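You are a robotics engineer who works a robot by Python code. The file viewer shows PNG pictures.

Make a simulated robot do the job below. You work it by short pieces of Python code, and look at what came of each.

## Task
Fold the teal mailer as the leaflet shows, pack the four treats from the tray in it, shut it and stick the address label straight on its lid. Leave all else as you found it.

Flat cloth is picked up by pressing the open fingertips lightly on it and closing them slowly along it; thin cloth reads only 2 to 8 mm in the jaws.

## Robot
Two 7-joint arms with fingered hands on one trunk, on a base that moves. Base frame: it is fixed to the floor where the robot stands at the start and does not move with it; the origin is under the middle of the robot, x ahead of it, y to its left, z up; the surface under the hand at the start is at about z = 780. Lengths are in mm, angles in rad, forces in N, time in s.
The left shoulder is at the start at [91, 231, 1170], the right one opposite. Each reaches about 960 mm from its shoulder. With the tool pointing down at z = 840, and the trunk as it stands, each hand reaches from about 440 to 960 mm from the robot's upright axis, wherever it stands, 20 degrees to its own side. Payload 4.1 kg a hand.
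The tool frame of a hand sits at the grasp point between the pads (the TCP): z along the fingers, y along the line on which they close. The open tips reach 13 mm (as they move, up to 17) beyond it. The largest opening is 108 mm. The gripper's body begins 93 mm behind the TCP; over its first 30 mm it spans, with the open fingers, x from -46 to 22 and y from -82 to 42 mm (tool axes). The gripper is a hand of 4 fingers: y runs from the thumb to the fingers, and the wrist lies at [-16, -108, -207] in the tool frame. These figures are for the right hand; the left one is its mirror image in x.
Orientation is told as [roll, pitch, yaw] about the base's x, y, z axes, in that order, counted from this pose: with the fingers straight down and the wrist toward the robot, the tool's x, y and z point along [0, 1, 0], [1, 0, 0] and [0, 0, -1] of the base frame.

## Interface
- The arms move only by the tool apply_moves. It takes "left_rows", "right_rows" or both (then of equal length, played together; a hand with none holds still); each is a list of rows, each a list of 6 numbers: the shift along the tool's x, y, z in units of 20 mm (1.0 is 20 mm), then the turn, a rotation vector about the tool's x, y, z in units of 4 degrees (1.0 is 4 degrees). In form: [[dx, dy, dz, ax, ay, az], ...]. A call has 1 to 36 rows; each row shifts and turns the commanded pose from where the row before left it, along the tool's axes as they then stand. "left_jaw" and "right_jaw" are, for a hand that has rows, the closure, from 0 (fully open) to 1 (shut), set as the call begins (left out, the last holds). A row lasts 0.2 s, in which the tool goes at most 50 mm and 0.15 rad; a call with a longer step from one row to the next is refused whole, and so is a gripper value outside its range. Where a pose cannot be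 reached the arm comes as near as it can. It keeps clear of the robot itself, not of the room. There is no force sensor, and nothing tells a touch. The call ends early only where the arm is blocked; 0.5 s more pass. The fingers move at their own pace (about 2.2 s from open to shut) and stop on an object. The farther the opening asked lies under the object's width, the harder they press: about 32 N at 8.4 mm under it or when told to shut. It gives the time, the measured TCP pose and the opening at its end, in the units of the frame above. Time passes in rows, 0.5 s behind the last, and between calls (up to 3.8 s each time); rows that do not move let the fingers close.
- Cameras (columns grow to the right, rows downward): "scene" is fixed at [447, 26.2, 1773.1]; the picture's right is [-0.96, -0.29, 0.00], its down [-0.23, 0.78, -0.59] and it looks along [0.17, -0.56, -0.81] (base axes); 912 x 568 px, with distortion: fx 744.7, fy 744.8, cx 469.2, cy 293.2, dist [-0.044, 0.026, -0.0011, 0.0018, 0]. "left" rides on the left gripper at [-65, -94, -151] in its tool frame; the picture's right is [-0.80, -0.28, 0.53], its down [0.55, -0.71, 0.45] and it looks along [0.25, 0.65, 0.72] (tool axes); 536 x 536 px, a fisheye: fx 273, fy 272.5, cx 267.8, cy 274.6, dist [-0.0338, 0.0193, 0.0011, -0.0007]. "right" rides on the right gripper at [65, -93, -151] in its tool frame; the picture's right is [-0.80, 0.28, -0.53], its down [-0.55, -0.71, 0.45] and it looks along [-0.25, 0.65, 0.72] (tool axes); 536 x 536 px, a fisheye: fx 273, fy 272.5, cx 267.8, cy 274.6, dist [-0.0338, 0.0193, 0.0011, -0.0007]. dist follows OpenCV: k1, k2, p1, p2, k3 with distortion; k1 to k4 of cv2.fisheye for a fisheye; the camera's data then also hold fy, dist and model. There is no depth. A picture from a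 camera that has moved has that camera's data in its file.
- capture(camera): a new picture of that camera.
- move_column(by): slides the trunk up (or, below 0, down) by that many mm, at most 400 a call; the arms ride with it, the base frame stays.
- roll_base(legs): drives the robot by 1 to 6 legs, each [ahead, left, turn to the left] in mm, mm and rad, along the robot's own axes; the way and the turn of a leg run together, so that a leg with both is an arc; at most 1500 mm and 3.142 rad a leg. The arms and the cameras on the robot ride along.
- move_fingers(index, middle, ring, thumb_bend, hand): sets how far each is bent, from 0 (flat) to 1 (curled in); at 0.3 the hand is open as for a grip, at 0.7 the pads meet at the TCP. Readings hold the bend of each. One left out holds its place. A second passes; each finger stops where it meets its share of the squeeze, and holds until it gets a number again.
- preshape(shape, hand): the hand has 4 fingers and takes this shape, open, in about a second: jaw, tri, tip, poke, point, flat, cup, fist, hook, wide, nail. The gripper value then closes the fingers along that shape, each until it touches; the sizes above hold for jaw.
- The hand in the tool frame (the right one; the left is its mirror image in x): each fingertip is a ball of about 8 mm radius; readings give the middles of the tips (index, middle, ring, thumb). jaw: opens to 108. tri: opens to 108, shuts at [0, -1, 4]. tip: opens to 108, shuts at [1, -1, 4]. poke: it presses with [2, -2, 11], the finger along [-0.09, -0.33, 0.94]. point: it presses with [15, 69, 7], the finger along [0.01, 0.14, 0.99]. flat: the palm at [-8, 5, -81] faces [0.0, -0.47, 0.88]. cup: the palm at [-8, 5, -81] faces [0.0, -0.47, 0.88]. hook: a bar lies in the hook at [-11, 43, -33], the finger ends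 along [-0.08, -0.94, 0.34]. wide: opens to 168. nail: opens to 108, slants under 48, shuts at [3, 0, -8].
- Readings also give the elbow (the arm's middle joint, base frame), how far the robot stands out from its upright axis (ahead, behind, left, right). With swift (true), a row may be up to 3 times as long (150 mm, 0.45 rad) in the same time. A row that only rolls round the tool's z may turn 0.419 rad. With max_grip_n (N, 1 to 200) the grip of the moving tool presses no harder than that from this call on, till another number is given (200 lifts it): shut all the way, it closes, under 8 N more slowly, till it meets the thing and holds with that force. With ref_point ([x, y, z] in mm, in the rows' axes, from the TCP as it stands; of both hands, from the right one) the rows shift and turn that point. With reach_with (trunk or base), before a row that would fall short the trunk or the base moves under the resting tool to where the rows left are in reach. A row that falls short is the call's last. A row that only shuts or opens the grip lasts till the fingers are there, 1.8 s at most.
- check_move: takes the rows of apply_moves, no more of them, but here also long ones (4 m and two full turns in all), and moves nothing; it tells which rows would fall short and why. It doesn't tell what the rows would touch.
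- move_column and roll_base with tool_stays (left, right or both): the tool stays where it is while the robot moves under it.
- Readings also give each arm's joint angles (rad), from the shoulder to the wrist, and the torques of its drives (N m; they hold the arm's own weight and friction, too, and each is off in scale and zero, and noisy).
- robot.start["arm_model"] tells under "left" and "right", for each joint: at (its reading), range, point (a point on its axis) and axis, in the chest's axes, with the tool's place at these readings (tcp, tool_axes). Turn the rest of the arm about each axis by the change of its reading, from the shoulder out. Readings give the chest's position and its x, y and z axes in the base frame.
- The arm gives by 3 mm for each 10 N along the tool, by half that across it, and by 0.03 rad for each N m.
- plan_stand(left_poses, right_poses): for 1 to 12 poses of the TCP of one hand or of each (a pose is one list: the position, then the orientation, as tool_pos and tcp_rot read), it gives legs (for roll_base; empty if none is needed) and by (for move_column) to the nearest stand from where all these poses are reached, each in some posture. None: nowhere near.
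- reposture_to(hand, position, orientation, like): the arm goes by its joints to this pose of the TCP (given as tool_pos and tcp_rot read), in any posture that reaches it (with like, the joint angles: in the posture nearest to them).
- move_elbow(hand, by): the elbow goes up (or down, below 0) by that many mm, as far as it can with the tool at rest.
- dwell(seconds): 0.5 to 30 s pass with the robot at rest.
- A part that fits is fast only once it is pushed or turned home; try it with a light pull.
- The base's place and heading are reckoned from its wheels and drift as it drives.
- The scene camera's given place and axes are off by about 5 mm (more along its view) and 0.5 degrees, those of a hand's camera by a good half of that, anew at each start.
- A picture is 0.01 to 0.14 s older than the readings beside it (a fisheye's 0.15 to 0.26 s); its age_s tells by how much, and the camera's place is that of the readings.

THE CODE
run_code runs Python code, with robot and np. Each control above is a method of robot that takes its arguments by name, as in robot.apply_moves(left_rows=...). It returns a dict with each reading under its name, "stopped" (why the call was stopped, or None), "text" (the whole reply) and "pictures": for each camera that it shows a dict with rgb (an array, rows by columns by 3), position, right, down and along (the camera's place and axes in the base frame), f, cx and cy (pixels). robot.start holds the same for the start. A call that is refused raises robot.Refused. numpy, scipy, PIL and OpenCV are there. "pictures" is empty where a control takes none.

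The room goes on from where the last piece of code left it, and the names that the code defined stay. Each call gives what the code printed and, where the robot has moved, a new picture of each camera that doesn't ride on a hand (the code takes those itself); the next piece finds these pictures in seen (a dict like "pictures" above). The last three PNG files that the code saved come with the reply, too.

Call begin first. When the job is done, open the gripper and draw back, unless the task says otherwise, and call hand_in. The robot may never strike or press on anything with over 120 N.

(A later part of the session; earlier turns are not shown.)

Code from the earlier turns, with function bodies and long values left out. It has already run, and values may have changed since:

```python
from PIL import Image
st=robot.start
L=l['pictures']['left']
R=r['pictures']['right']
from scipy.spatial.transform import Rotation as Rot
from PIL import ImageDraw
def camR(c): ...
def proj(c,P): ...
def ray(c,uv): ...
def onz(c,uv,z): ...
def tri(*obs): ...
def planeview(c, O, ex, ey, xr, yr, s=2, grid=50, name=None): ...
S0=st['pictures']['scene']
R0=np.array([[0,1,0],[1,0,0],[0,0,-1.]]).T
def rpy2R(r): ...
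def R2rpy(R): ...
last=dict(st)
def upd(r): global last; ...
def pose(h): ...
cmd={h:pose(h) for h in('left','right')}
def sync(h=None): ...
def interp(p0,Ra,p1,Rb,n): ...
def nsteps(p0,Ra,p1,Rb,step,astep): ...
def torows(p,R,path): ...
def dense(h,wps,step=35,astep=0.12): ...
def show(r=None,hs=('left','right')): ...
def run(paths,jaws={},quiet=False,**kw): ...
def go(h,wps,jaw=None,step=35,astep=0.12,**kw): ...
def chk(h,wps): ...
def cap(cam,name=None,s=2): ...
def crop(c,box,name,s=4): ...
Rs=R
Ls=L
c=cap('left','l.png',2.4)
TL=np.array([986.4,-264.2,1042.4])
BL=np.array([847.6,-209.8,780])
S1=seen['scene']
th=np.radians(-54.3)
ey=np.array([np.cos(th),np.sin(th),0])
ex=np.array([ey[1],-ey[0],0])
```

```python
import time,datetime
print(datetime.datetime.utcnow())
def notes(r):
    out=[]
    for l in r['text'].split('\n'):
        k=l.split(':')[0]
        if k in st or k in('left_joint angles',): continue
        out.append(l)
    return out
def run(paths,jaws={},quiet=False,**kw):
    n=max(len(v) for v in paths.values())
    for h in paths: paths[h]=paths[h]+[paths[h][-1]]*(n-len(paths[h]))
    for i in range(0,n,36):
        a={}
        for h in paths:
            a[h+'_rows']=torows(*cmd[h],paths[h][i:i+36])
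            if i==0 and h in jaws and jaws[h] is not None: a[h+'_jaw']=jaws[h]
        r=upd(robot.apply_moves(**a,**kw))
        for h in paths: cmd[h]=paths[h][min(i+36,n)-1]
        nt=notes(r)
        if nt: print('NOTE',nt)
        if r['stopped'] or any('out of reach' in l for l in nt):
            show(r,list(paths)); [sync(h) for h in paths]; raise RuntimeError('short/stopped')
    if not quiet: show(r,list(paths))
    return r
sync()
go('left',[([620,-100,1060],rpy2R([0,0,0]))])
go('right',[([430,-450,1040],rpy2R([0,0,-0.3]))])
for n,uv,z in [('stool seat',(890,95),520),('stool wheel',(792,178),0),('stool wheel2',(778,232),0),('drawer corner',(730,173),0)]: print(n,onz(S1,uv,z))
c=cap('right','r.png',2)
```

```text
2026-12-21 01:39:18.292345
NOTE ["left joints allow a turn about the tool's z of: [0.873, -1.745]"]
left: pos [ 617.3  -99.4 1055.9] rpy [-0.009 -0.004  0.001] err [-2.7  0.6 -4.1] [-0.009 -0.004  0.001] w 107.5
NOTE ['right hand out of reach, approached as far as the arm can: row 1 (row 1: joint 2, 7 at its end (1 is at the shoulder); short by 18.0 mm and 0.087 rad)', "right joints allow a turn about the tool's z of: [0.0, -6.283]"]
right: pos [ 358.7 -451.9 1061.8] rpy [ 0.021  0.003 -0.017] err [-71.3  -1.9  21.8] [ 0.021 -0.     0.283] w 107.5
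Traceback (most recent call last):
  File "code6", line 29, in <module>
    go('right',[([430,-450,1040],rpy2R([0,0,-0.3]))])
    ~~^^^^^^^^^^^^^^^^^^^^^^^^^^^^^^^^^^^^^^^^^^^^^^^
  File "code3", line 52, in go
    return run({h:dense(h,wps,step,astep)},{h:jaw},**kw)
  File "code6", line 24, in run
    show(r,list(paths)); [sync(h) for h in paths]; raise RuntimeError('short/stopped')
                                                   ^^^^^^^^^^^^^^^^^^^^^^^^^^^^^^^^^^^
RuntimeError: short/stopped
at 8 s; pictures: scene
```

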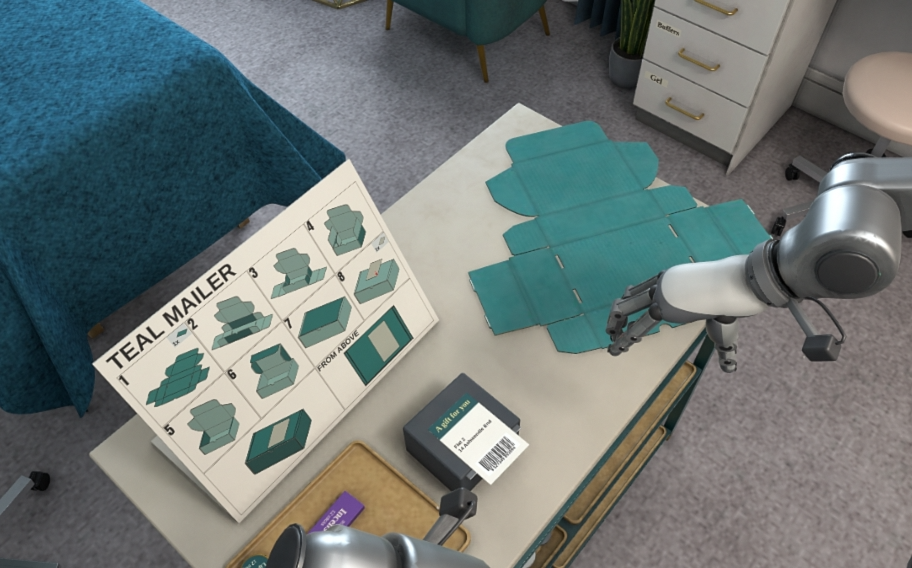

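```python
from scipy.optimize import least_squares
AM=st['arm_model']
def _rod(a,t):
    K=np.array([[0,-a[2],a[1]],[a[2],0,-a[0]],[-a[1],a[0],0]]); return np.eye(3)+np.sin(t)*K+(1-np.cos(t))*K@K
_AM={h:dict(at=np.array(AM[h]['at']),rng=np.array(AM[h]['range']),pt=np.array(AM[h]['point']),ax=np.array(AM[h]['axis'])/np.linalg.norm(AM[h]['axis'],axis=1)[:,None],tcp=np.array(AM[h]['tcp']),ta=Rot.from_matrix(np.array(AM[h]['tool_axes']).T).as_matrix()) for h in AM}
def chest(): return np.array(last['chest position'],float),np.array(last['chest axes'],float).T
def fk(h,q,ch=None):
    m=_AM[h]; cp,cR=ch or chest(); Rr=cR.copy(); t=cp.copy(); pts=[];axs=[]
    for i in range(7):
        pts.append(Rr@m['pt'][i]+t); axs.append(Rr@m['ax'][i])
        Q=_rod(m['ax'][i],q[i]-m['at'][i]); t=t+Rr@(m['pt'][i]-Q@m['pt'][i]); Rr=Rr@Q
    return Rr@m['tcp']+t, Rr@m['ta'], np.array(pts), np.array(axs)
def ik(h,p,R,q0,ch=None,it=80,center=0.05):
    m=_AM[h]; lo=m['rng'][:,0]+0.03; hi=m['rng'][:,1]-0.03; q=np.clip(np.array(q0,float),lo,hi); mid=(lo+hi)/2; half=(hi-lo)/2
    for k in range(it):
        P,Q,pts,axs=fk(h,q,ch)
        e=np.r_[(p-P)/300,Rot.from_matrix(R@Q.T).as_rotvec()]
        J=np.vstack([np.cross(axs,P-pts).T/300,axs.T])
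        Ji=J.T@np.linalg.inv(J@J.T+1e-3*np.eye(6))
        g=-((q-mid)/half)**3*center*(10 if k<it-10 else 0)
        dq=Ji@e+(np.eye(7)-np.linalg.pinv(J)@J)@g
        n=np.abs(dq).max()
        if n>0.3: dq*=0.3/n
        q=np.clip(q+dq,lo,hi)
        if n<1e-4: break
    P,Q,pts,axs=fk(h,q,ch)
    err=np.linalg.norm(p-P)+300*np.linalg.norm(Rot.from_matrix(R@Q.T).as_rotvec())
    return q,err,np.minimum(q-m['rng'][:,0],m['rng'][:,1]-q).min(),pts
def iks(h,p,R,ch=None,n=20,pr=True):
    m=_AM[h]; rs=np.random.RandomState(0); out=[]
    for i in range(n):
        q,e,mg,pts=ik(h,np.array(p,float),R,rs.uniform(m['rng'][:,0],m['rng'][:,1])*0.8,ch)
        if e<3 and not any(np.abs(q-o[0]).max()<0.4 for o in out): out.append((q,mg,pts))
    out.sort(key=lambda o:-o[1])
    if pr:
        for q,mg,pts in out: print(h,q.round(2),'margin',round(mg,2),'elbow',pts[3].round(),'wrist',pts[5].round())
    return out
for h in('left','right'):
    P,Q,pts,axs=fk(h,last[h+'_joint angles']); print(h,P.round(1),R2rpy(Q).round(3),pose(h)[0],last[h+'_joint angles'])
for yaw in (0,0.7,1.57):
    print('yaw',yaw); iks('right',[600,-150,850],rpy2R([0,0,yaw]))
for n,uv,z in [('stool seat',(890,95),520),('stool wheel',(792,178),0),('stool wheel2',(778,232),0),('drawer corner',(730,173),0)]: print(n,onz(S1,uv,z))
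```

```text
left [ 614.6  -98.1 1059.1] [-0.003 -0.006  0.001] [ 617.  -100.5 1056.2] [1.887, 0.515, -1.401, 1.482, -1.847, 1.4, -1.731]
right [ 355.4 -450.2 1065.1] [ 0.016  0.002 -0.014] [ 358.7 -451.9 1061.8] [0.771, 2.557, -1.134, 2.297, -0.909, 0.449, 3.028]
yaw 0
right [ 1.46  1.   -1.57  1.93 -2.25  1.11 -1.66] margin 0.58 elbow [ 404. -455. 1198.] wrist [ 492. -166. 1057.]
right [ 0.95  0.93 -1.19  2.19  0.55 -1.46  1.47] margin 0.32 elbow [ 362. -481. 1040.] wrist [ 492. -166. 1057.]
yaw 0.7
right [ 0.89  1.03 -1.07  2.14  0.88 -1.    0.65] margin 0.38 elbow [ 333. -514. 1052.] wrist [ 528. -232. 1057.]
right [ 1.4   1.12 -1.59  1.78 -1.8   0.59 -2.74] margin 0.26 elbow [ 373. -494. 1190.] wrist [ 528. -232. 1057.]
right [ 1.98  0.85 -2.41  1.78 -2.    0.08 -2.1 ] margin 0.16 elbow [ 410. -370. 1335.] wrist [ 528. -232. 1057.]
yaw 1.57
right [ 1.22  1.02 -1.44  1.48 -0.97  0.89  1.96] margin 1.04 elbow [ 382. -484. 1128.] wrist [ 616. -258. 1057.]
right [ 0.94  0.94 -0.89  1.85  1.68 -1.14 -0.63] margin 0.66 elbow [ 360. -488. 1051.] wrist [ 616. -258. 1057.]
right [ 1.74 -0.37  2.07  1.46 -1.07 -1.86 -2.32] margin 0.03 elbow [ 408.  -13. 1142.] wrist [ 616. -258. 1057.]
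right [ 1.94 -0.25  2.54  1.84  1.81  1.64  0.34] margin 0.03 elbow [ 415.  -26. 1211.] wrist [ 616. -258. 1057.]
right [ 2.01  0.66 -2.54  1.54 -2.7  -0.64 -1.95] margin 0.03 elbow [ 432. -304. 1334.] wrist [ 616. -258. 1057.]
stool seat [ -161.69050183 -1768.79395198   520.        ]
stool wheel [  -80.85757984 -1967.21130935     0.        ]
stool wheel2 [  -47.56359944 -1710.27185372     0.        ]
drawer corner [  120.63165743 -1930.56473377     0.        ]
at 8 s; pictures: none, as the robot has not moved
```

```python
def repo(h,p,R,like=None):
    a=dict(hand=h,position=[float(x) for x in p],orientation=[float(x) for x in R2rpy(R)])
    if like is not None: a['like']=[float(x) for x in like]
    r=upd(robot.reposture_to(**a)); cmd[h]=(np.array(p,float),R); nt=notes(r)
    if nt: print('NOTE',nt)
    show(r,[h]); print(last[h+'_joint angles'],last[h+'_elbow']); return r
o=iks('right',[200,-800,1080],rpy2R([0,0,-1.9]))
o2=iks('right',[450,-450,1050],rpy2R([0,0,0]))
```

```text
right [ 1.46  0.79  1.57  1.61 -1.49 -1.26 -0.23] margin 0.75 elbow [ 414. -441. 1192.] wrist [ 220. -692. 1287.]
right [1.87 0.79 1.75 2.02 1.63 0.82 2.45] margin 0.49 elbow [ 403. -403. 1318.] wrist [ 220. -692. 1287.]
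right [ 2.71  1.02  2.05  1.99  2.06 -0.23  1.71] margin 0.26 elbow [ 206. -418. 1493.] wrist [ 220. -692. 1287.]
right [ 2.86  1.1   1.83  1.71 -0.46  0.36 -2.23] margin 0.11 elbow [ 154. -439. 1496.] wrist [ 220. -692. 1287.]
right [-1.01  1.37  1.41  1.61 -2.23  1.91 -1.9 ] margin 0.09 elbow [ -79. -596. 1175.] wrist [ 220. -692. 1287.]
right [ 0.79  2.5  -1.35  2.02  1.43 -1.16  1.85] margin 0.06 elbow [ -51. -506. 1389.] wrist [ 220. -692. 1287.]
right [ 0.57  2.5  -1.28  1.61 -1.41  1.03 -1.72] margin 0.06 elbow [ -18. -498. 1412.] wrist [ 220. -692. 1287.]
right [ 2.07  0.17  1.91  2.1  -1.34 -1.56 -1.83] margin 0.41 elbow [ 432. -157. 1336.] wrist [ 342. -466. 1257.]
right [-0.32  1.6   0.65  2.03 -1.63  1.26 -2.73] margin 0.27 elbow [  61. -622. 1172.] wrist [ 342. -466. 1257.]
right [ 1.03  2.13 -1.07  2.09 -1.39  0.78 -2.78] margin 0.22 elbow [  36. -581. 1314.] wrist [ 342. -466. 1257.]
right [-0.31  1.54  0.62  2.43  1.35 -1.33  0.78] margin 0.09 elbow [  55. -623. 1149.] wrist [ 342. -466. 1257.]
right [2.17 0.17 2.1  2.48 1.87 1.46 0.92] margin 0.03 elbow [ 414. -148. 1367.] wrist [ 343. -466. 1257.]
right [ 0.19  2.54 -0.61  2.45  1.27 -0.19  1.1 ] margin 0.03 elbow [  59. -471. 1451.] wrist [ 342. -466. 1256.]
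at 8 s; pictures: none, as the robot has not moved
```

```python
repo('right',[150,-750,1080],rpy2R([0,-0.1,-2.0]),[0.57,2.5,-1.28,1.61,-1.41,1.03,-1.72])
c=cap('right','r.png',2)
planeview(c,[0,0,0],[1,0,0],[0,1,0],(-1500,1000),(-2200,300),0.45,250,'top.png')
```

```text
Traceback (most recent call last):
  File "code9", line 2, in <module>
    repo('right',[150,-750,1080],rpy2R([0,-0.1,-2.0]),[0.57,2.5,-1.28,1.61,-1.41,1.03,-1.72])
    ~~~~^^^^^^^^^^^^^^^^^^^^^^^^^^^^^^^^^^^^^^^^^^^^^^^^^^^^^^^^^^^^^^^^^^^^^^^^^^^^^^^^^^^^^
  File "code8", line 5, in repo
    r=upd(robot.reposture_to(**a)); cmd[h]=(np.array(p,float),R); nt=notes(r)
          ~~~~~~~~~~~~~~~~~~^^^^^
Refused: it found no way there; nothing moved
at 8 s; pictures: scene
```

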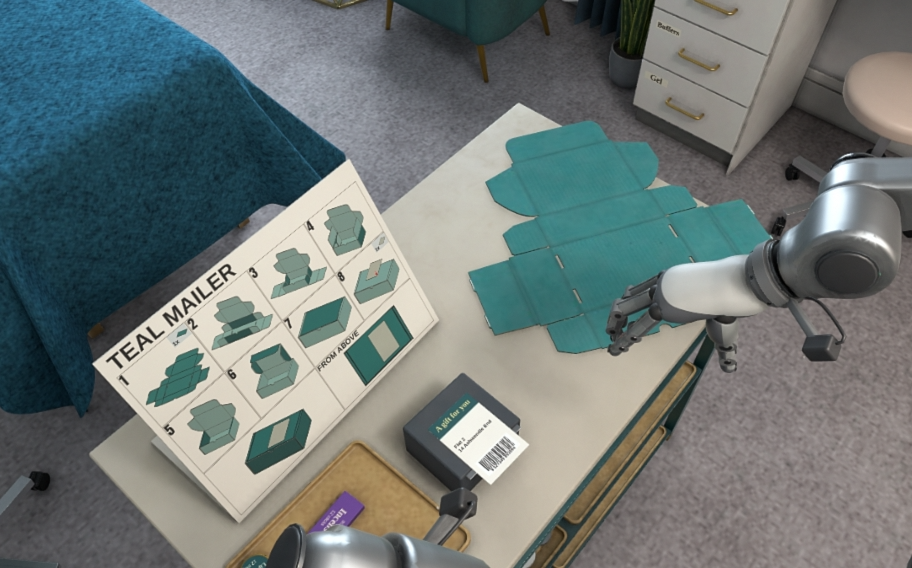

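```python
def tryrepo(h,p,R,likes):
    for lk in likes:
        try:
            return repo(h,p,R,lk)
        except robot.Refused as e: print('refused',lk,e)
r=tryrepo('right',[450,-550,1050],rpy2R([0,-0.3,0]),[[1.03,1.8,-1.07,1.8,-1.39,0.78,-2.5],[0.6,1.5,-0.6,1.8,0,0,2.0],None])
```

```text
right: pos [ 450.6 -550.9 1050.3] rpy [ 0.    -0.296 -0.002] err [ 0.6 -0.9  0.3] [ 0.     0.004 -0.002] w 107.5
[0.101, 2.574, -0.775, 2.002, -2.128, -0.305, -1.864] [72.7, -463.8, 1456.5]
at 13 s; pictures: scene
```

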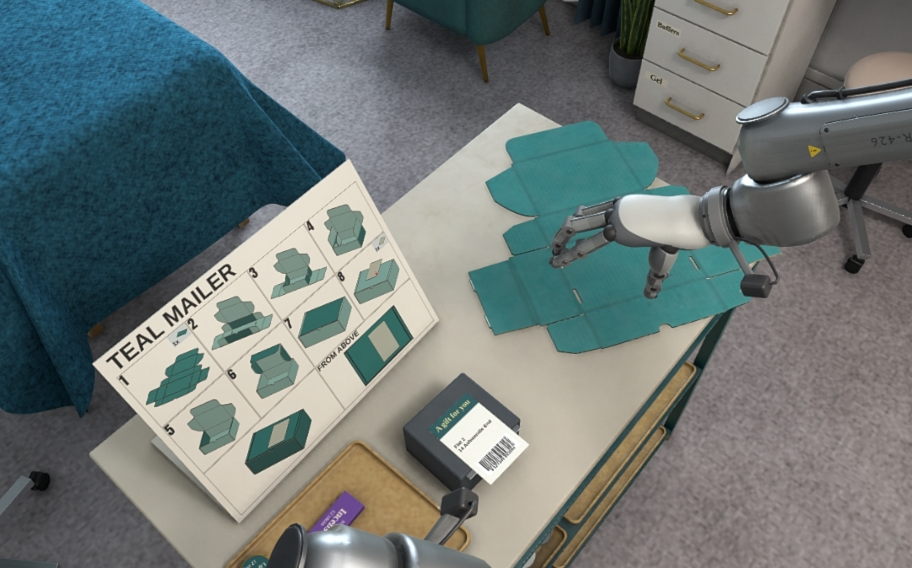

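```python
try:
    go('right',[([400,-700,1060],rpy2R([0,-0.3,-0.8])),([150,-800,1070],rpy2R([0,-0.2,-1.9]))])
except RuntimeError as e: print(e)
print(last['right_joint angles'])
c=cap('right','r.png',2)
planeview(c,[0,0,0],[1,0,0],[0,1,0],(-1500,1000),(-2200,300),0.45,250,'top.png')
```

```text
NOTE ["right joints allow a turn about the tool's z of: [4.189, 0.0]"]
right: pos [ 149.1 -800.5 1068.6] rpy [ 0.002 -0.197 -1.898] err [-0.9 -0.5 -1.4] [ 0.002 -0.003  0.002] w 107.5
[0.899, 2.569, -1.417, 1.819, -1.848, 1.173, -1.513]
at 17 s; pictures: scene, r.png, top.png
```

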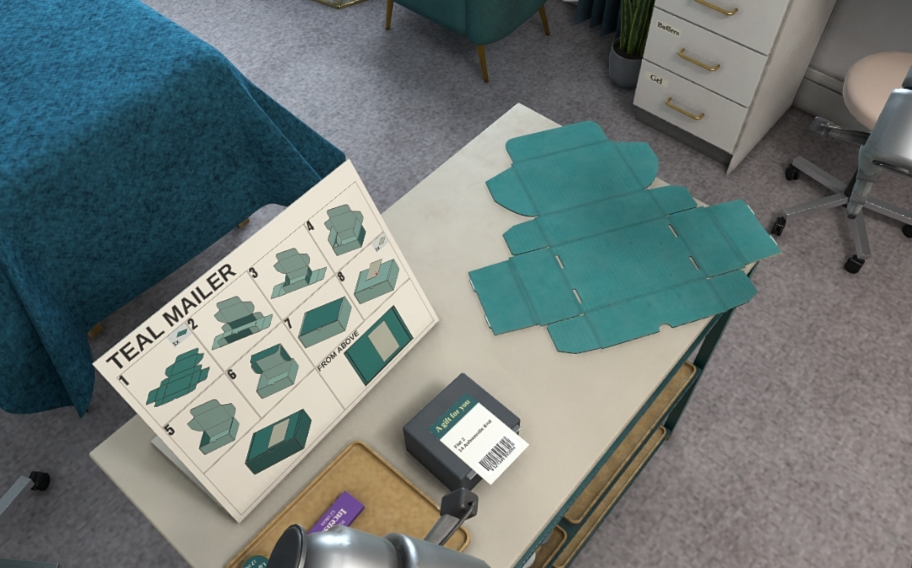

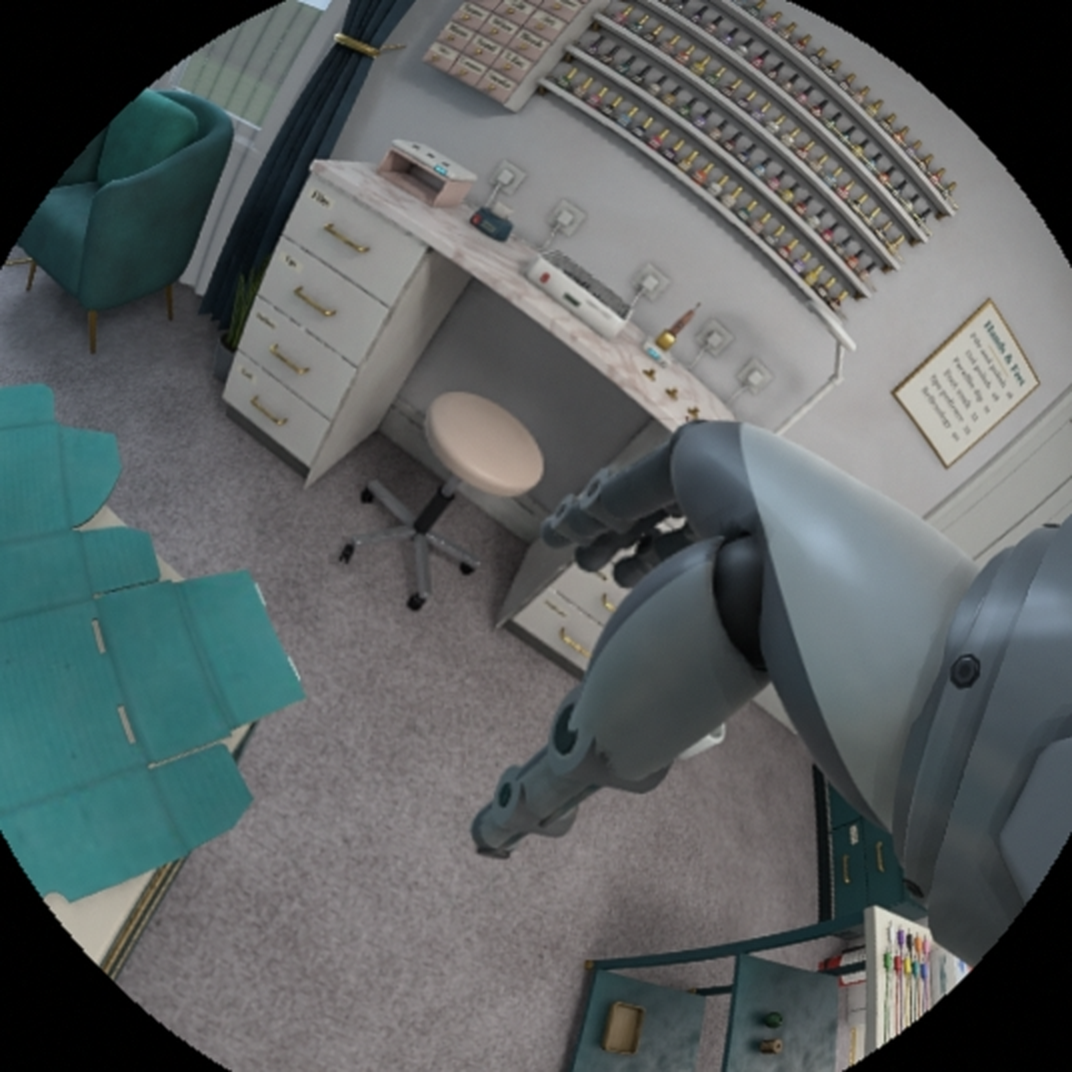

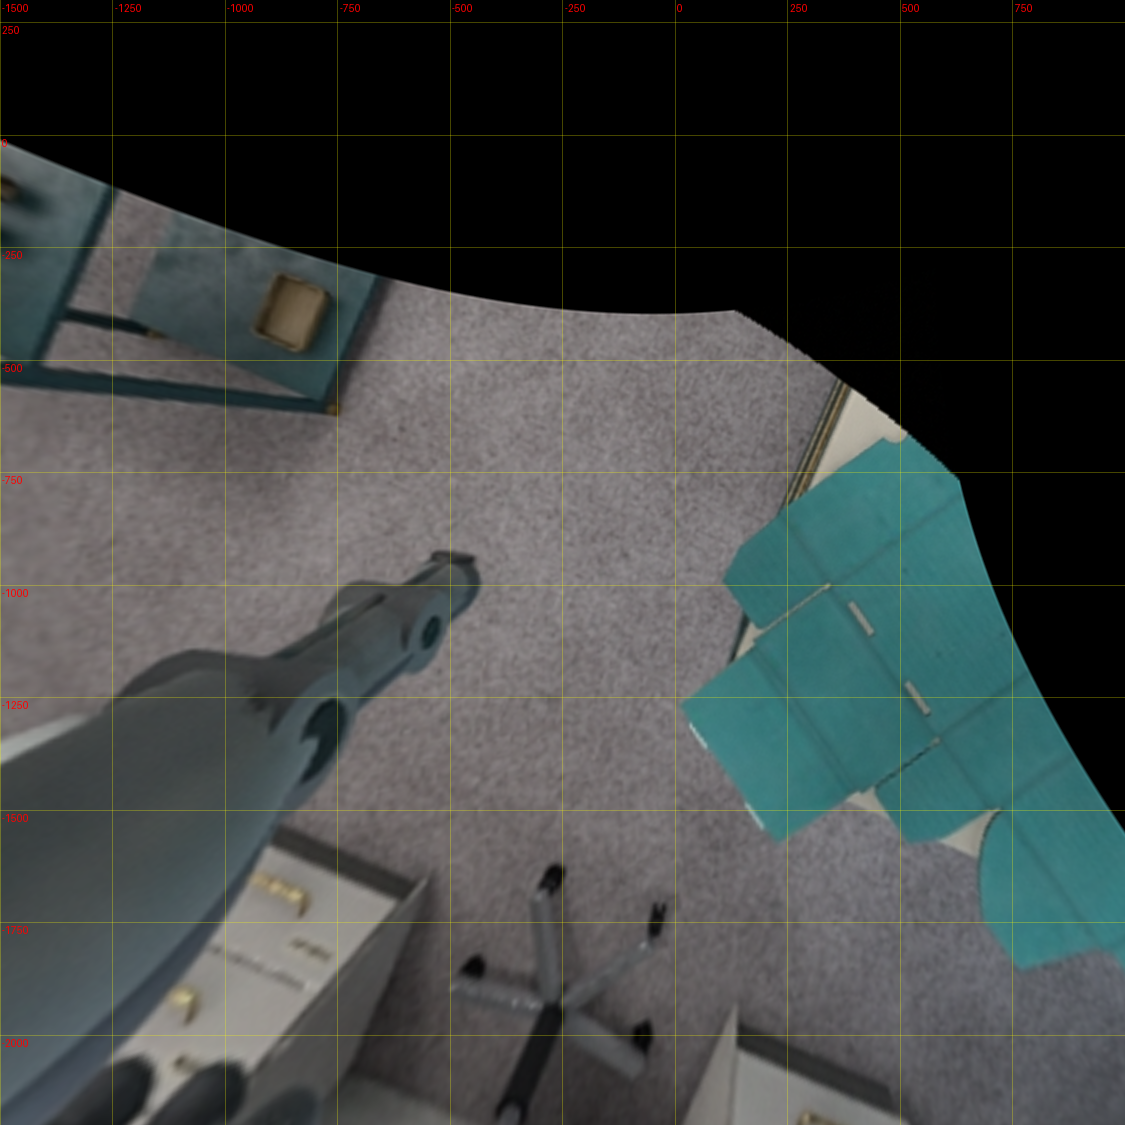

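```python
go('right',[([400,-700,1060],rpy2R([0,-0.3,-0.8])),([560,-420,1060],rpy2R([0,-0.3,0.3]))])
go('left',[([580,100,1060],rpy2R([0,-0.2,-0.3]))])
r=upd(robot.move_column(by=120)); sync(); show(r)
S2=cap('scene')
T0=np.array([588,-15,0.]); hd=np.radians(-23.5); TV=np.array([np.cos(hd),np.sin(hd),0]); TU=np.array([TV[1],-TV[0],0])
tgt=T0+820*TU-530*TV; print(tgt)
r=upd(robot.roll_base(legs=[[0,0,float(hd)]])); sync(); print(notes(r),r['stopped'],last['robot x, y, heading'],last['stands out'])
```

```text
NOTE ['right hand out of reach, approached as far as the arm can: row 19 (row 19: joint 7 at its end (1 is at the shoulder); short by 14.0 mm and 0.052 rad)', "right joints allow a turn about the tool's z of: [0.0, 0.0]"]
right: pos [ 535.4 -461.8 1062.1] rpy [ 0.    -0.295  0.141] err [-24.6 -41.8   2.1] [-0.001  0.005 -0.159] w 107.5
Traceback (most recent call last):
  File "code12", line 2, in <module>
    go('right',[([400,-700,1060],rpy2R([0,-0.3,-0.8])),([560,-420,1060],rpy2R([0,-0.3,0.3]))])
    ~~^^^^^^^^^^^^^^^^^^^^^^^^^^^^^^^^^^^^^^^^^^^^^^^^^^^^^^^^^^^^^^^^^^^^^^^^^^^^^^^^^^^^^^^^
  File "code3", line 52, in go
    return run({h:dense(h,wps,step,astep)},{h:jaw},**kw)
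  File "code6", line 24, in run
    show(r,list(paths)); [sync(h) for h in paths]; raise RuntimeError('short/stopped')
                                                   ^^^^^^^^^^^^^^^^^^^^^^^^^^^^^^^^^^^
RuntimeError: short/stopped
at 22 s; pictures: scene
```

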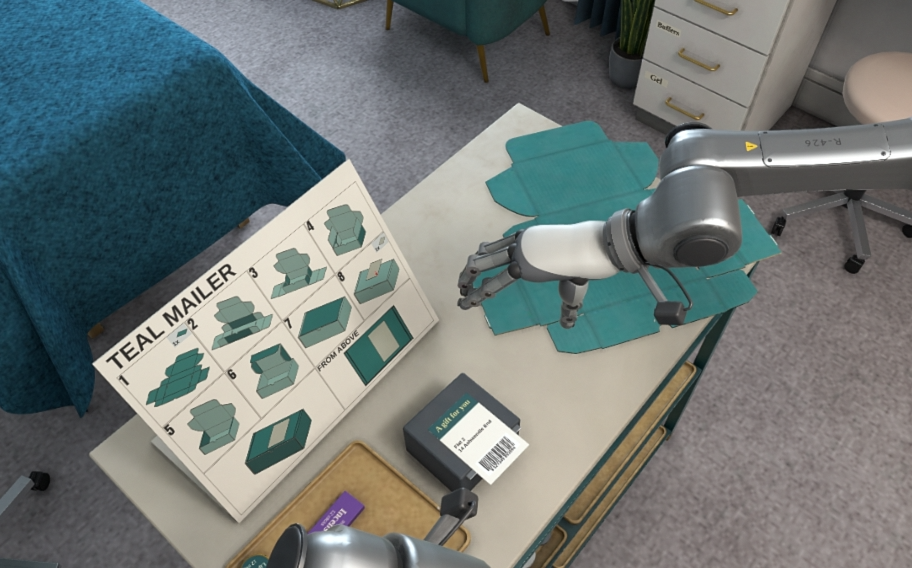

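```python
go('left',[([580,100,1060],rpy2R([0,-0.2,-0.3]))])
r=upd(robot.move_column(by=120)); sync(); show(r)
T0=np.array([588,-15,0.]); hd=np.radians(-23.5); TV=np.array([np.cos(hd),np.sin(hd),0]); TU=np.array([TV[1],-TV[0],0])
tgt=T0+820*TU-530*TV; print(tgt)
r=upd(robot.roll_base(legs=[[0,0,float(hd)]])); sync(); print(notes(r),r['stopped'],last['robot x, y, heading'],last['stands out'])
x,y,h_=last['robot x, y, heading']; d=tgt-np.array([x,y,0]); print(d@TV,-d@TU)
r=upd(robot.roll_base(legs=[[float(d@TV),float(-d@TU),float(hd-h_)]])); sync(); print(notes(r),r['stopped'],last['robot x, y, heading'],last['stands out'])
show()
```

```text
NOTE ["left joints allow a turn about the tool's z of: [0.524, -5.585]"]
left: pos [ 575.7  102.3 1052.8] rpy [-0.005 -0.205 -0.301] err [-4.3  2.3 -7.2] [-0.006 -0.003 -0.002] w 107.5
left: pos [ 577.5  100.7 1172.5] rpy [-0.005 -0.201 -0.301] err [0. 0. 0.] [0. 0. 0.] w 107.5
right: pos [ 536.  -463.2 1179.7] rpy [ 0.002 -0.295  0.139] err [0. 0. 0.] [0. 0. 0.] w 107.5
[-225.01607594 -555.65225447    0.        ]
[] None [3.0, 1.4, -0.414] [655.0, 289.0, 550.0, 671.0]
13.01962824567163 -601.771579898647
[] None [-228.7, -551.5, -0.408] [655.0, 289.0, 550.0, 670.0]
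left: pos [ 338.2 -688.3 1173.5] rpy [-0.002 -0.199 -0.709] err [0. 0. 0.] [0. 0. 0.] w 107.5
right: pos [   77.  -1188.9  1180.9] rpy [ 0.002 -0.295 -0.273] err [0. 0. 0.] [0. 0. 0.] w 107.5
at 31 s; pictures: scene
```

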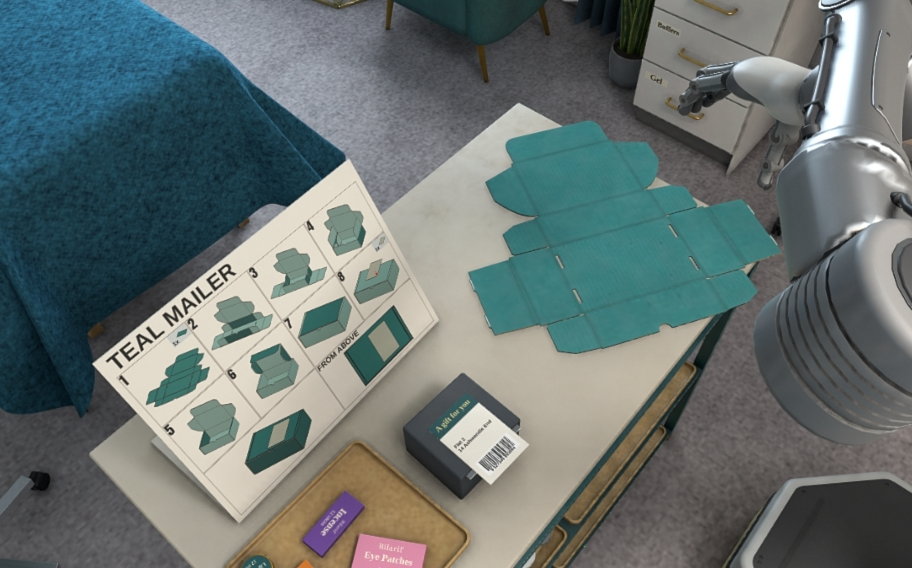

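```python
RT=np.array([TU,TV,[0,0,1.]])   # base->T
def toT(p): return RT@(np.asarray(p,float)-T0)
def toB(p): return RT.T@np.asarray(p,float)+T0
def pose(h): return toT(last[h+'_tool_pos']), RT@rpy2R(last[h+'_tcp_rot'])
def chest(): return toT(last['chest position']),RT@np.array(last['chest axes'],float).T
def camT(c):
    d=dict(c); d['position']=toT(c['position'])
    for k in('right','down','along'): d[k]=RT@np.asarray(c[k])
    return d
RN=np.array([[-1,0,0],[0,1,0],[0,0,-1.]]).T
def Rx(d): return Rot.from_euler('x',d,degrees=True).as_matrix()
def Ry(d): return Rot.from_euler('y',d,degrees=True).as_matrix()
def Rz(d): return Rot.from_euler('z',d,degrees=True).as_matrix()
def O(yaw=0,pitch=0,roll=0):
    # roll: about the forward axis (first), pitch: fingers raised forward, yaw: to the left; degrees
    return Rz(yaw)@Rx(pitch)@Ry(roll)@RN
def Oinv(R):
    a=Rot.from_matrix(R@RN.T).as_euler('yxz',degrees=True); return a[::-1]
def show(r=None,hs=('left','right')):
    for h in hs:
        p,R=pose(h); e=p-cmd[h][0]; ea=np.degrees(Rot.from_matrix(R@cmd[h][1].T).as_rotvec())
        print(f"{h}: pos {p.round(1)} ypr {Oinv(R).round(1)} err {e.round(1)} {ea.round(1)} w {last[h+'_grip_width']} q {np.round(last[h+'_joint angles'],2)}")
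    if r is not None and r.get('stopped'): print('STOPPED',r['stopped'])
def notes(r):
    return [l for l in r['text'].split('\n') if l.split(':')[0] not in st and 'joints allow a turn' not in l]
def repo(h,p,R,like=None):
    a=dict(hand=h,position=[float(x) for x in toB(p)],orientation=[float(x) for x in R2rpy(RT.T@R)])
    if like is not None: a['like']=[float(x) for x in like]
    r=upd(robot.reposture_to(**a)); cmd[h]=(np.array(p,float),R); nt=notes(r)
    if nt: print('NOTE',nt)
    show(r,[h]); return r
def cap(cam,name=None,s=2):
    c=camT(robot.capture(camera=cam)['pictures'][cam]); c['last']=dict(last)
    if name:
        I=Image.fromarray(c['rgb']); I.resize((int(I.size[0]*s),int(I.size[1]*s)),Image.LANCZOS).save(name)
    return c
def tips(h):
    p,R=pose(h); return p+np.array(last[h+'_fingertips'])@R.T
sync(); show(); print(chest())
for a in [(0,0,0),(45,0,0),(90,0,0),(0,45,0),(90,45,0)]:
    print(a); iks('right',[900,120,860],O(*a),n=12)
S3=cap('scene')
planeview(S3,[0,0,780],[1,0,0],[0,1,0],(100,1150),(-150,620),1.3,50,'top.png')
```

```text
left: pos [ 717.1   39.4 1173.5] ypr [-17.1  11.4  -0.1] err [0. 0. 0.] [0. 0. 0.] w 107.5 q [ 1.73  1.18 -1.38  2.1  -2.01  1.08 -1.93]
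right: pos [1280.3   -0.5 1180.9] ypr [ 7.9 16.9  0.1] err [0. 0. 0.] [0. 0. 0.] w 107.5 q [ 1.33  2.04 -1.44  1.97 -1.39  0.45 -3.01]
(array([ 819.94973836, -533.27564783, 1263.6       ]), array([[-0.00091419, -0.99997317,  0.0017304 ],
       [ 0.99997317, -0.00091419,  0.00304232],
       [-0.0031    ,  0.0017    ,  1.        ]]))
(0, 0, 0)
right [ 0.75  0.53 -1.05  1.76  0.3  -1.39  1.23] margin 0.62 elbow [1193. -183. 1032.] wrist [ 916.   12. 1067.]
right [ 1.42  0.67 -1.71  1.55 -2.33  0.96 -1.58] margin 0.53 elbow [1174.  -82. 1256.] wrist [ 916.   12. 1067.]
(45, 0, 0)
right [ 0.82  0.7  -1.07  1.75  0.81 -0.92  0.41] margin 0.77 elbow [1242. -174. 1081.] wrist [ 988.   55. 1067.]
right [ 1.77  0.52 -2.4   1.41 -2.15 -0.03 -1.9 ] margin 0.17 elbow [1092.  -70. 1358.] wrist [ 988.   55. 1067.]
(90, 0, 0)
right [ 1.11  0.68 -1.39  1.06 -1.02  0.9   1.82] margin 1.02 elbow [1207. -115. 1157.] wrist [1008.  136. 1067.]
right [ 0.91  0.61 -0.92  1.46  1.52 -1.13 -0.79] margin 0.88 elbow [1206. -144. 1096.] wrist [1008.  136. 1067.]
right [ 1.75  0.39 -2.5   1.13 -2.66 -0.68 -1.92] margin 0.07 elbow [1051.  -64. 1333.] wrist [1008.  136. 1067.]
right [ 1.62 -0.35  2.37  1.43  2.06  1.55  0.6 ] margin 0.05 elbow [ 846. -127. 1217.] wrist [1008.  136. 1067.]
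(0, 45, 0)
right [ 0.23  0.27 -0.75  1.57 -1.05 -0.79  1.47] margin 0.67 elbow [1134. -353.  904.] wrist [ 916. -103.  930.]
(90, 45, 0)
right [ 0.81  0.56 -1.18  0.76 -0.27  1.2   1.05] margin 0.73 elbow [1196. -169. 1052.] wrist [1123.  136.  930.]
right [ 0.64  0.34 -0.16  1.06  1.84 -1.43 -1.47] margin 0.57 elbow [1150. -200.  995.] wrist [1123.  136.  930.]
right [ 1.25  0.55 -2.01  0.69 -2.55 -1.29 -2.23] margin 0.31 elbow [1156.  -91. 1173.] wrist [1123.  136.  930.]
at 31 s; pictures: top.png
```

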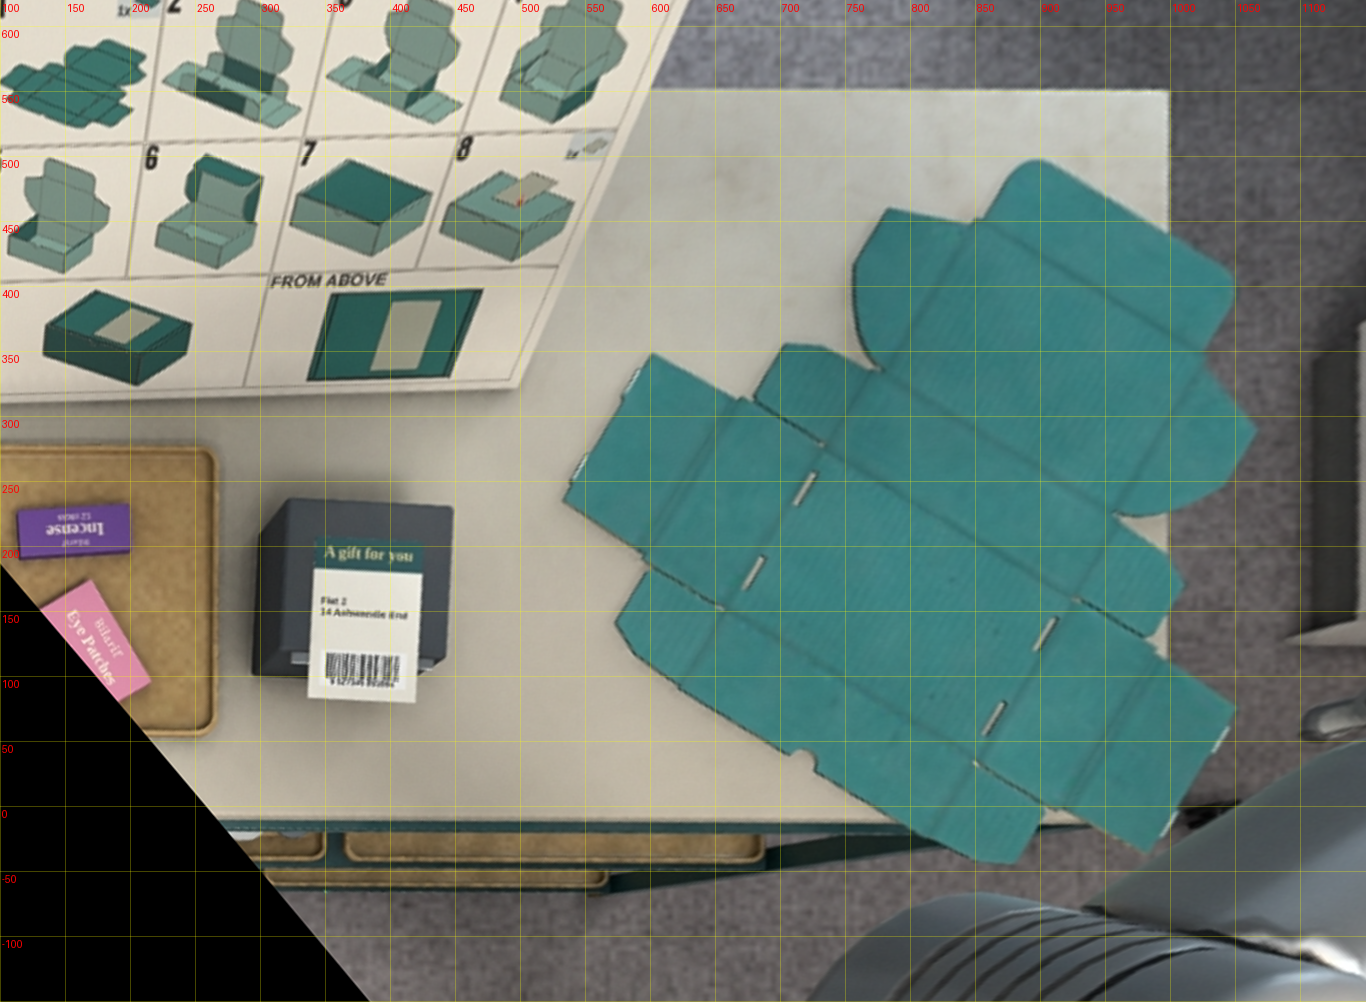

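```python
LK=[0.82,0.7,-1.07,1.75,0.81,-0.92,0.41]
go('right',[([1050,60,1020],O(5,15))])
tryrepo('right',[1000,100,960],O(50,20),[LK])
go('left',[([680,60,1020],O(-17,15))])
tryrepo('left',[640,100,960],O(-50,20),[LK])
def fing(h,i=None,m=None,r=None,t=None):
    a={k:float(v) for k,v in dict(index=i,middle=m,ring=r,thumb_bend=t).items() if v is not None}
    x=upd(robot.move_fingers(hand=h,**a)); nt=notes(x)
    if nt: print(nt)
    return x
def shape(h,s):
    x=upd(robot.preshape(shape=s,hand=h)); nt=notes(x)
    if nt: print(nt)
    return x
for b in (0,0.1,0.2,0.3,0.4,0.5,0.6,0.7,0.85,1):
    fing('right',b,b,b,0 if b>0.55 else b); print(b,last['right_bend'],last['right_fingertips'])
fing('right',0,1,1,0); print(last['right_bend'],last['right_fingertips'])
c=cap('left','l.png',2)
```

```text
right: pos [1047.8   63.2 1019.6] ypr [ 5.  15.2  0.1] err [-2.2  3.2 -0.4] [0.2 0.1 0. ] w 107.5 q [ 1.24  1.3  -1.3   2.17 -2.52  1.04 -1.75]
right: pos [999.5 100.9 959.7] ypr [49.9 20.1  0.3] err [-0.5  0.9 -0.3] [-0.1  0.3 -0. ] w 107.6 q [ 0.66  1.1  -0.92  2.03  0.99 -0.51  0.23]
left: pos [ 680.9   62.7 1019.5] ypr [-17.2  14.9  -0.1] err [ 0.9  2.7 -0.5] [-0.1 -0.  -0.2] w 107.5 q [ 1.42  1.14 -1.46  2.13 -2.5   0.96 -1.75]
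left: pos [638.2 100.5 959.8] ypr [-49.8  19.9  -0.2] err [-1.8  0.5 -0.2] [-0.2 -0.1  0.2] w 107.5 q [ 0.67  1.09 -0.92  2.03  0.98 -0.52  0.23]
0 [0.1, 0.0, 0.0, 0.1] [[11.0, 89.7, -12.6], [-11.9, 114.8, -21.0], [-34.5, 104.9, -26.7], [-9.8, -83.0, -9.0]]
0.1 [0.09, 0.1, 0.1, 0.2] [[11.4, 91.8, -14.1], [-11.4, 101.1, -7.5], [-32.7, 92.6, -13.8], [-8.4, -76.8, -3.9]]
0.2 [0.2, 0.2, 0.2, 0.13] [[9.9, 77.3, -2.9], [-9.6, 80.8, 1.2], [-29.9, 77.9, -5.3], [-7.7, -69.0, -0.8]]
0.3 [0.3, 0.3, 0.3, 0.32] [[9.7, 62.2, 2.6], [-10.0, 62.2, 4.0], [-26.7, 60.4, -0.3], [-6.9, -60.9, 1.9]]
0.4 [0.4, 0.4, 0.4, 0.4] [[9.1, 48.0, 4.3], [-10.3, 48.1, 3.5], [-27.6, 49.2, -0.3], [-5.3, -47.7, 2.7]]
0.5 [0.5, 0.5, 0.5, 0.49] [[8.5, 33.7, 4.2], [-9.0, 35.4, 4.5], [-27.1, 35.8, -0.3], [-3.1, -35.0, 3.1]]
0.6 [0.6, 0.6, 0.6, 0.04] [[8.3, 21.0, 4.0], [-9.3, 20.7, 4.6], [-27.2, 21.0, -0.7], [-9.5, -81.2, -7.2]]
0.7 [0.69, 0.7, 0.7, 0.0] [[9.5, 7.7, 5.3], [-9.1, 8.0, 3.2], [-27.3, 8.6, 0.5], [-10.3, -82.9, -9.0]]
0.85 [0.77, 0.82, 0.81, 0.0] [[4.8, -9.6, -8.0], [-11.1, -14.0, -19.9], [-27.1, -15.6, -22.8], [-10.3, -82.9, -9.0]]
1 [0.87, 0.94, 0.94, 0.0] [[3.9, -18.8, -31.2], [-10.2, -16.7, -51.9], [-24.1, -22.1, -54.9], [-10.3, -82.9, -9.0]]
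[0.59, 1.0, 1.0, 0.0] [[6.4, 26.6, 0.3], [-10.2, -7.3, -61.4], [-26.8, -10.2, -67.9], [-10.3, -82.9, -9.0]]
at 57 s; pictures: scene, l.png
```

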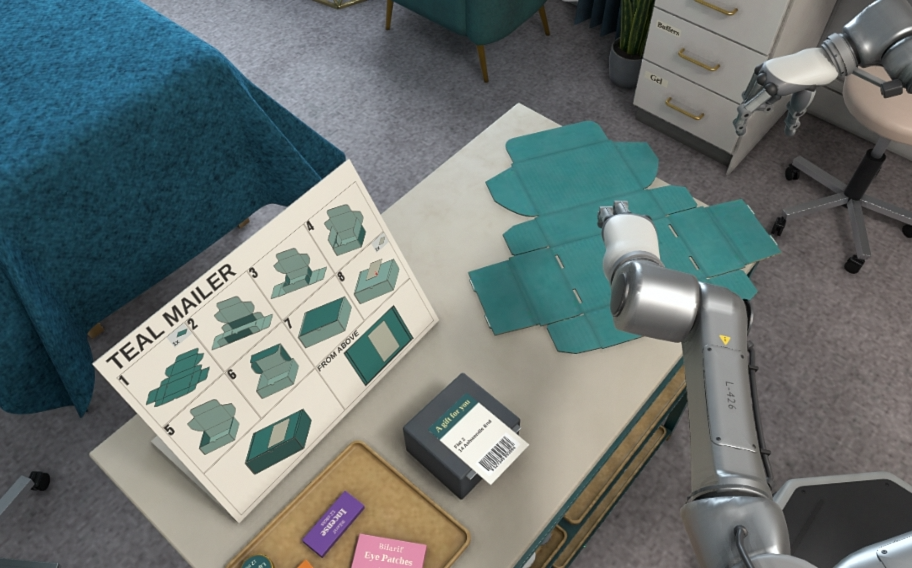

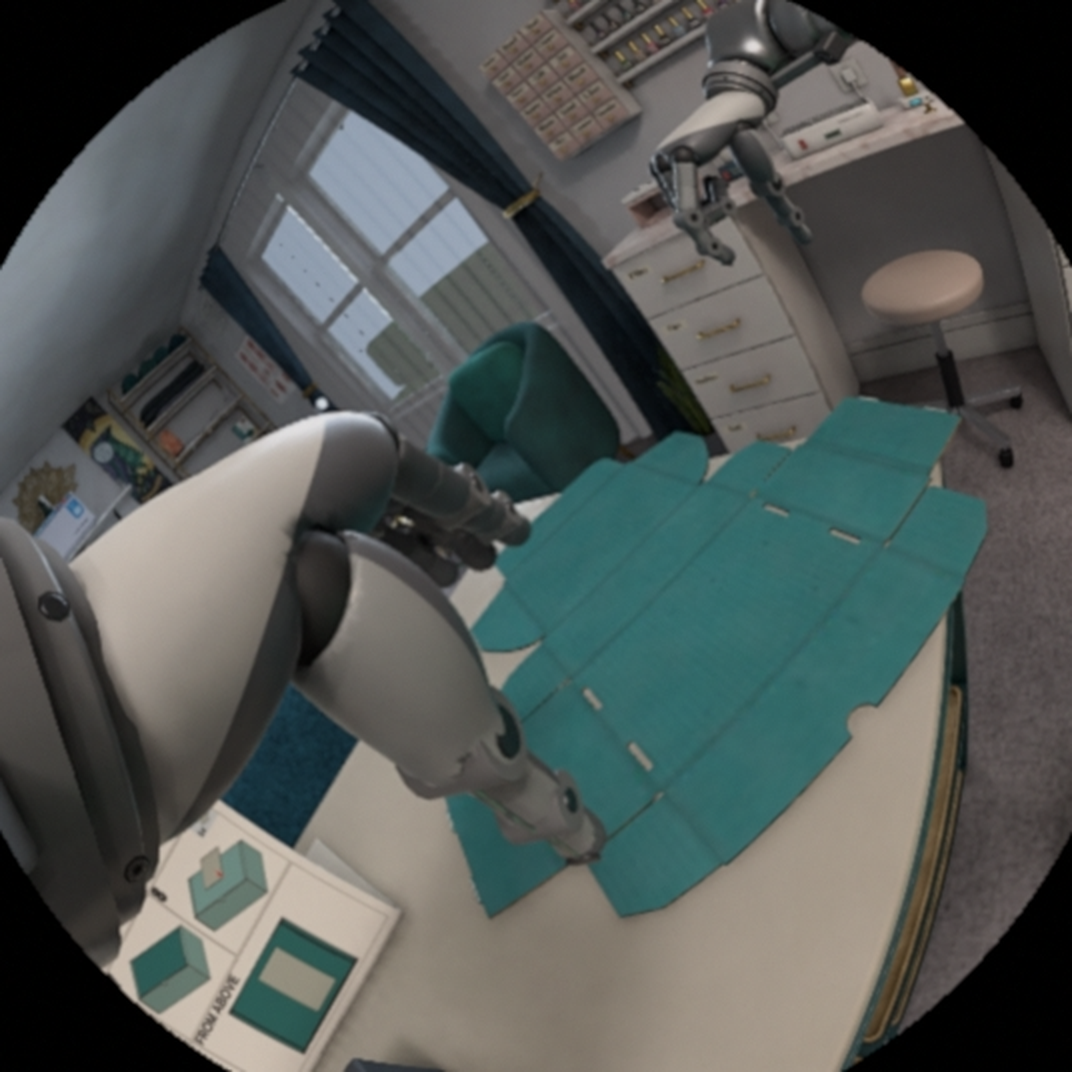

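```python
shape('right','jaw')
go('left',[([640,60,990],O(-50,30))])
go('right',[([900,40,990],O(5,0))])
ims=[]
def side(h,cam,txt):
    c=cap(cam); p,R=pose(h)
    I=planeview(c,p,R[:,1]*(-1),-R[:,2],(-140,160),(-40,230),1.6,50)
    D=ImageDraw.Draw(I); D.text((20,20),txt,fill=(255,255,0))
    for t in last[h+'_fingertips']:
        x=(-t[1]+140)*1.6;y=(230+t[2])*1.6; D.ellipse([x-2,y-2,x+2,y+2],outline=(255,0,0))
    print(txt,last[h+'_fingertips'],last[h+'_grip_width'])
    return I
def hold(h,jaw=None,n=1,**kw): return run({h:[cmd[h]]*n},{h:jaw},quiet=True,**kw)
ims.append(side('right','left','jaw open'))
hold('right',1,4); robot.dwell(seconds=1); hold('right'); ims.append(side('right','left','jaw shut'))
for s in('wide','point','poke','flat','hook','nail'):
    shape('right',s); upd(robot.dwell(seconds=1)); ims.append(side('right','left',s))
hold('right',0.8,1); ims.append(side('right','left','nail .8'))
def mosaic(ims,nc,name):
    w,h=ims[0].size; M=Image.new('RGB',(w*nc,h*((len(ims)+nc-1)//nc)))
    for i,I in enumerate(ims): M.paste(I,((i%nc)*w,(i//nc)*h))
    M.save(name)
mosaic(ims,3,'m.png')
shape('right','jaw')
```

```text
left: pos [639.7  61.4 987.8] ypr [-49.9  30.1   0.1] err [-0.3  1.4 -2.2] [ 0.1 -0.   0.1] w 107.5 q [ 0.46  1.12 -0.77  2.16  0.82 -0.39  0.3 ]
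right: pos [901.7  42.5 990.7] ypr [ 5.2 -0.3  0.2] err [1.7 2.5 0.7] [-0.3  0.1  0.2] w 104.1 q [ 0.78  0.62 -0.91  2.22  0.46 -1.74  1.22]
jaw open [[9.0, 60.9, 4.1], [-10.2, 61.3, 4.1], [-27.3, 61.8, 0.4], [-7.8, -60.3, 2.1]] 104.1
jaw shut [[11.6, 7.4, 4.8], [-9.8, -4.9, -0.4], [-27.4, 4.3, 0.4], [3.1, 4.0, 0.2]] 0.1
wide [[7.9, 91.1, -19.5], [-9.5, 91.3, -18.7], [-27.4, 91.9, -23.5], [-9.8, -89.6, -16.8]] 167.3
point [[15.0, 67.8, -0.6], [-9.5, -7.7, -58.8], [-27.1, -10.3, -67.9], [11.4, 33.7, -28.4]] 0.0
poke [[1.6, -0.2, 3.2], [-10.3, -3.7, -50.9], [-27.4, -8.0, -60.3], [5.9, -3.6, -44.4]] 0.0
flat [[12.2, 103.6, -26.8], [-10.9, 114.4, -20.6], [-35.3, 105.9, -27.2], [14.1, 53.9, -30.3]] 0.0
hook [[9.6, 52.9, -13.0], [-10.0, 40.4, -11.4], [-31.2, 33.1, -17.1], [12.4, 44.5, -23.5]] 40.0
nail [[-0.4, 60.2, 3.4], [-10.6, -3.6, -49.4], [-27.1, -8.3, -60.4], [-6.5, -60.5, 1.7]] 103.6
nail .8 [[1.5, 17.6, -7.7], [-9.9, -3.5, -50.5], [-27.1, -8.3, -60.4], [0.9, -17.9, -9.1]] 21.0
at 86 s; pictures: scene, m.png
```

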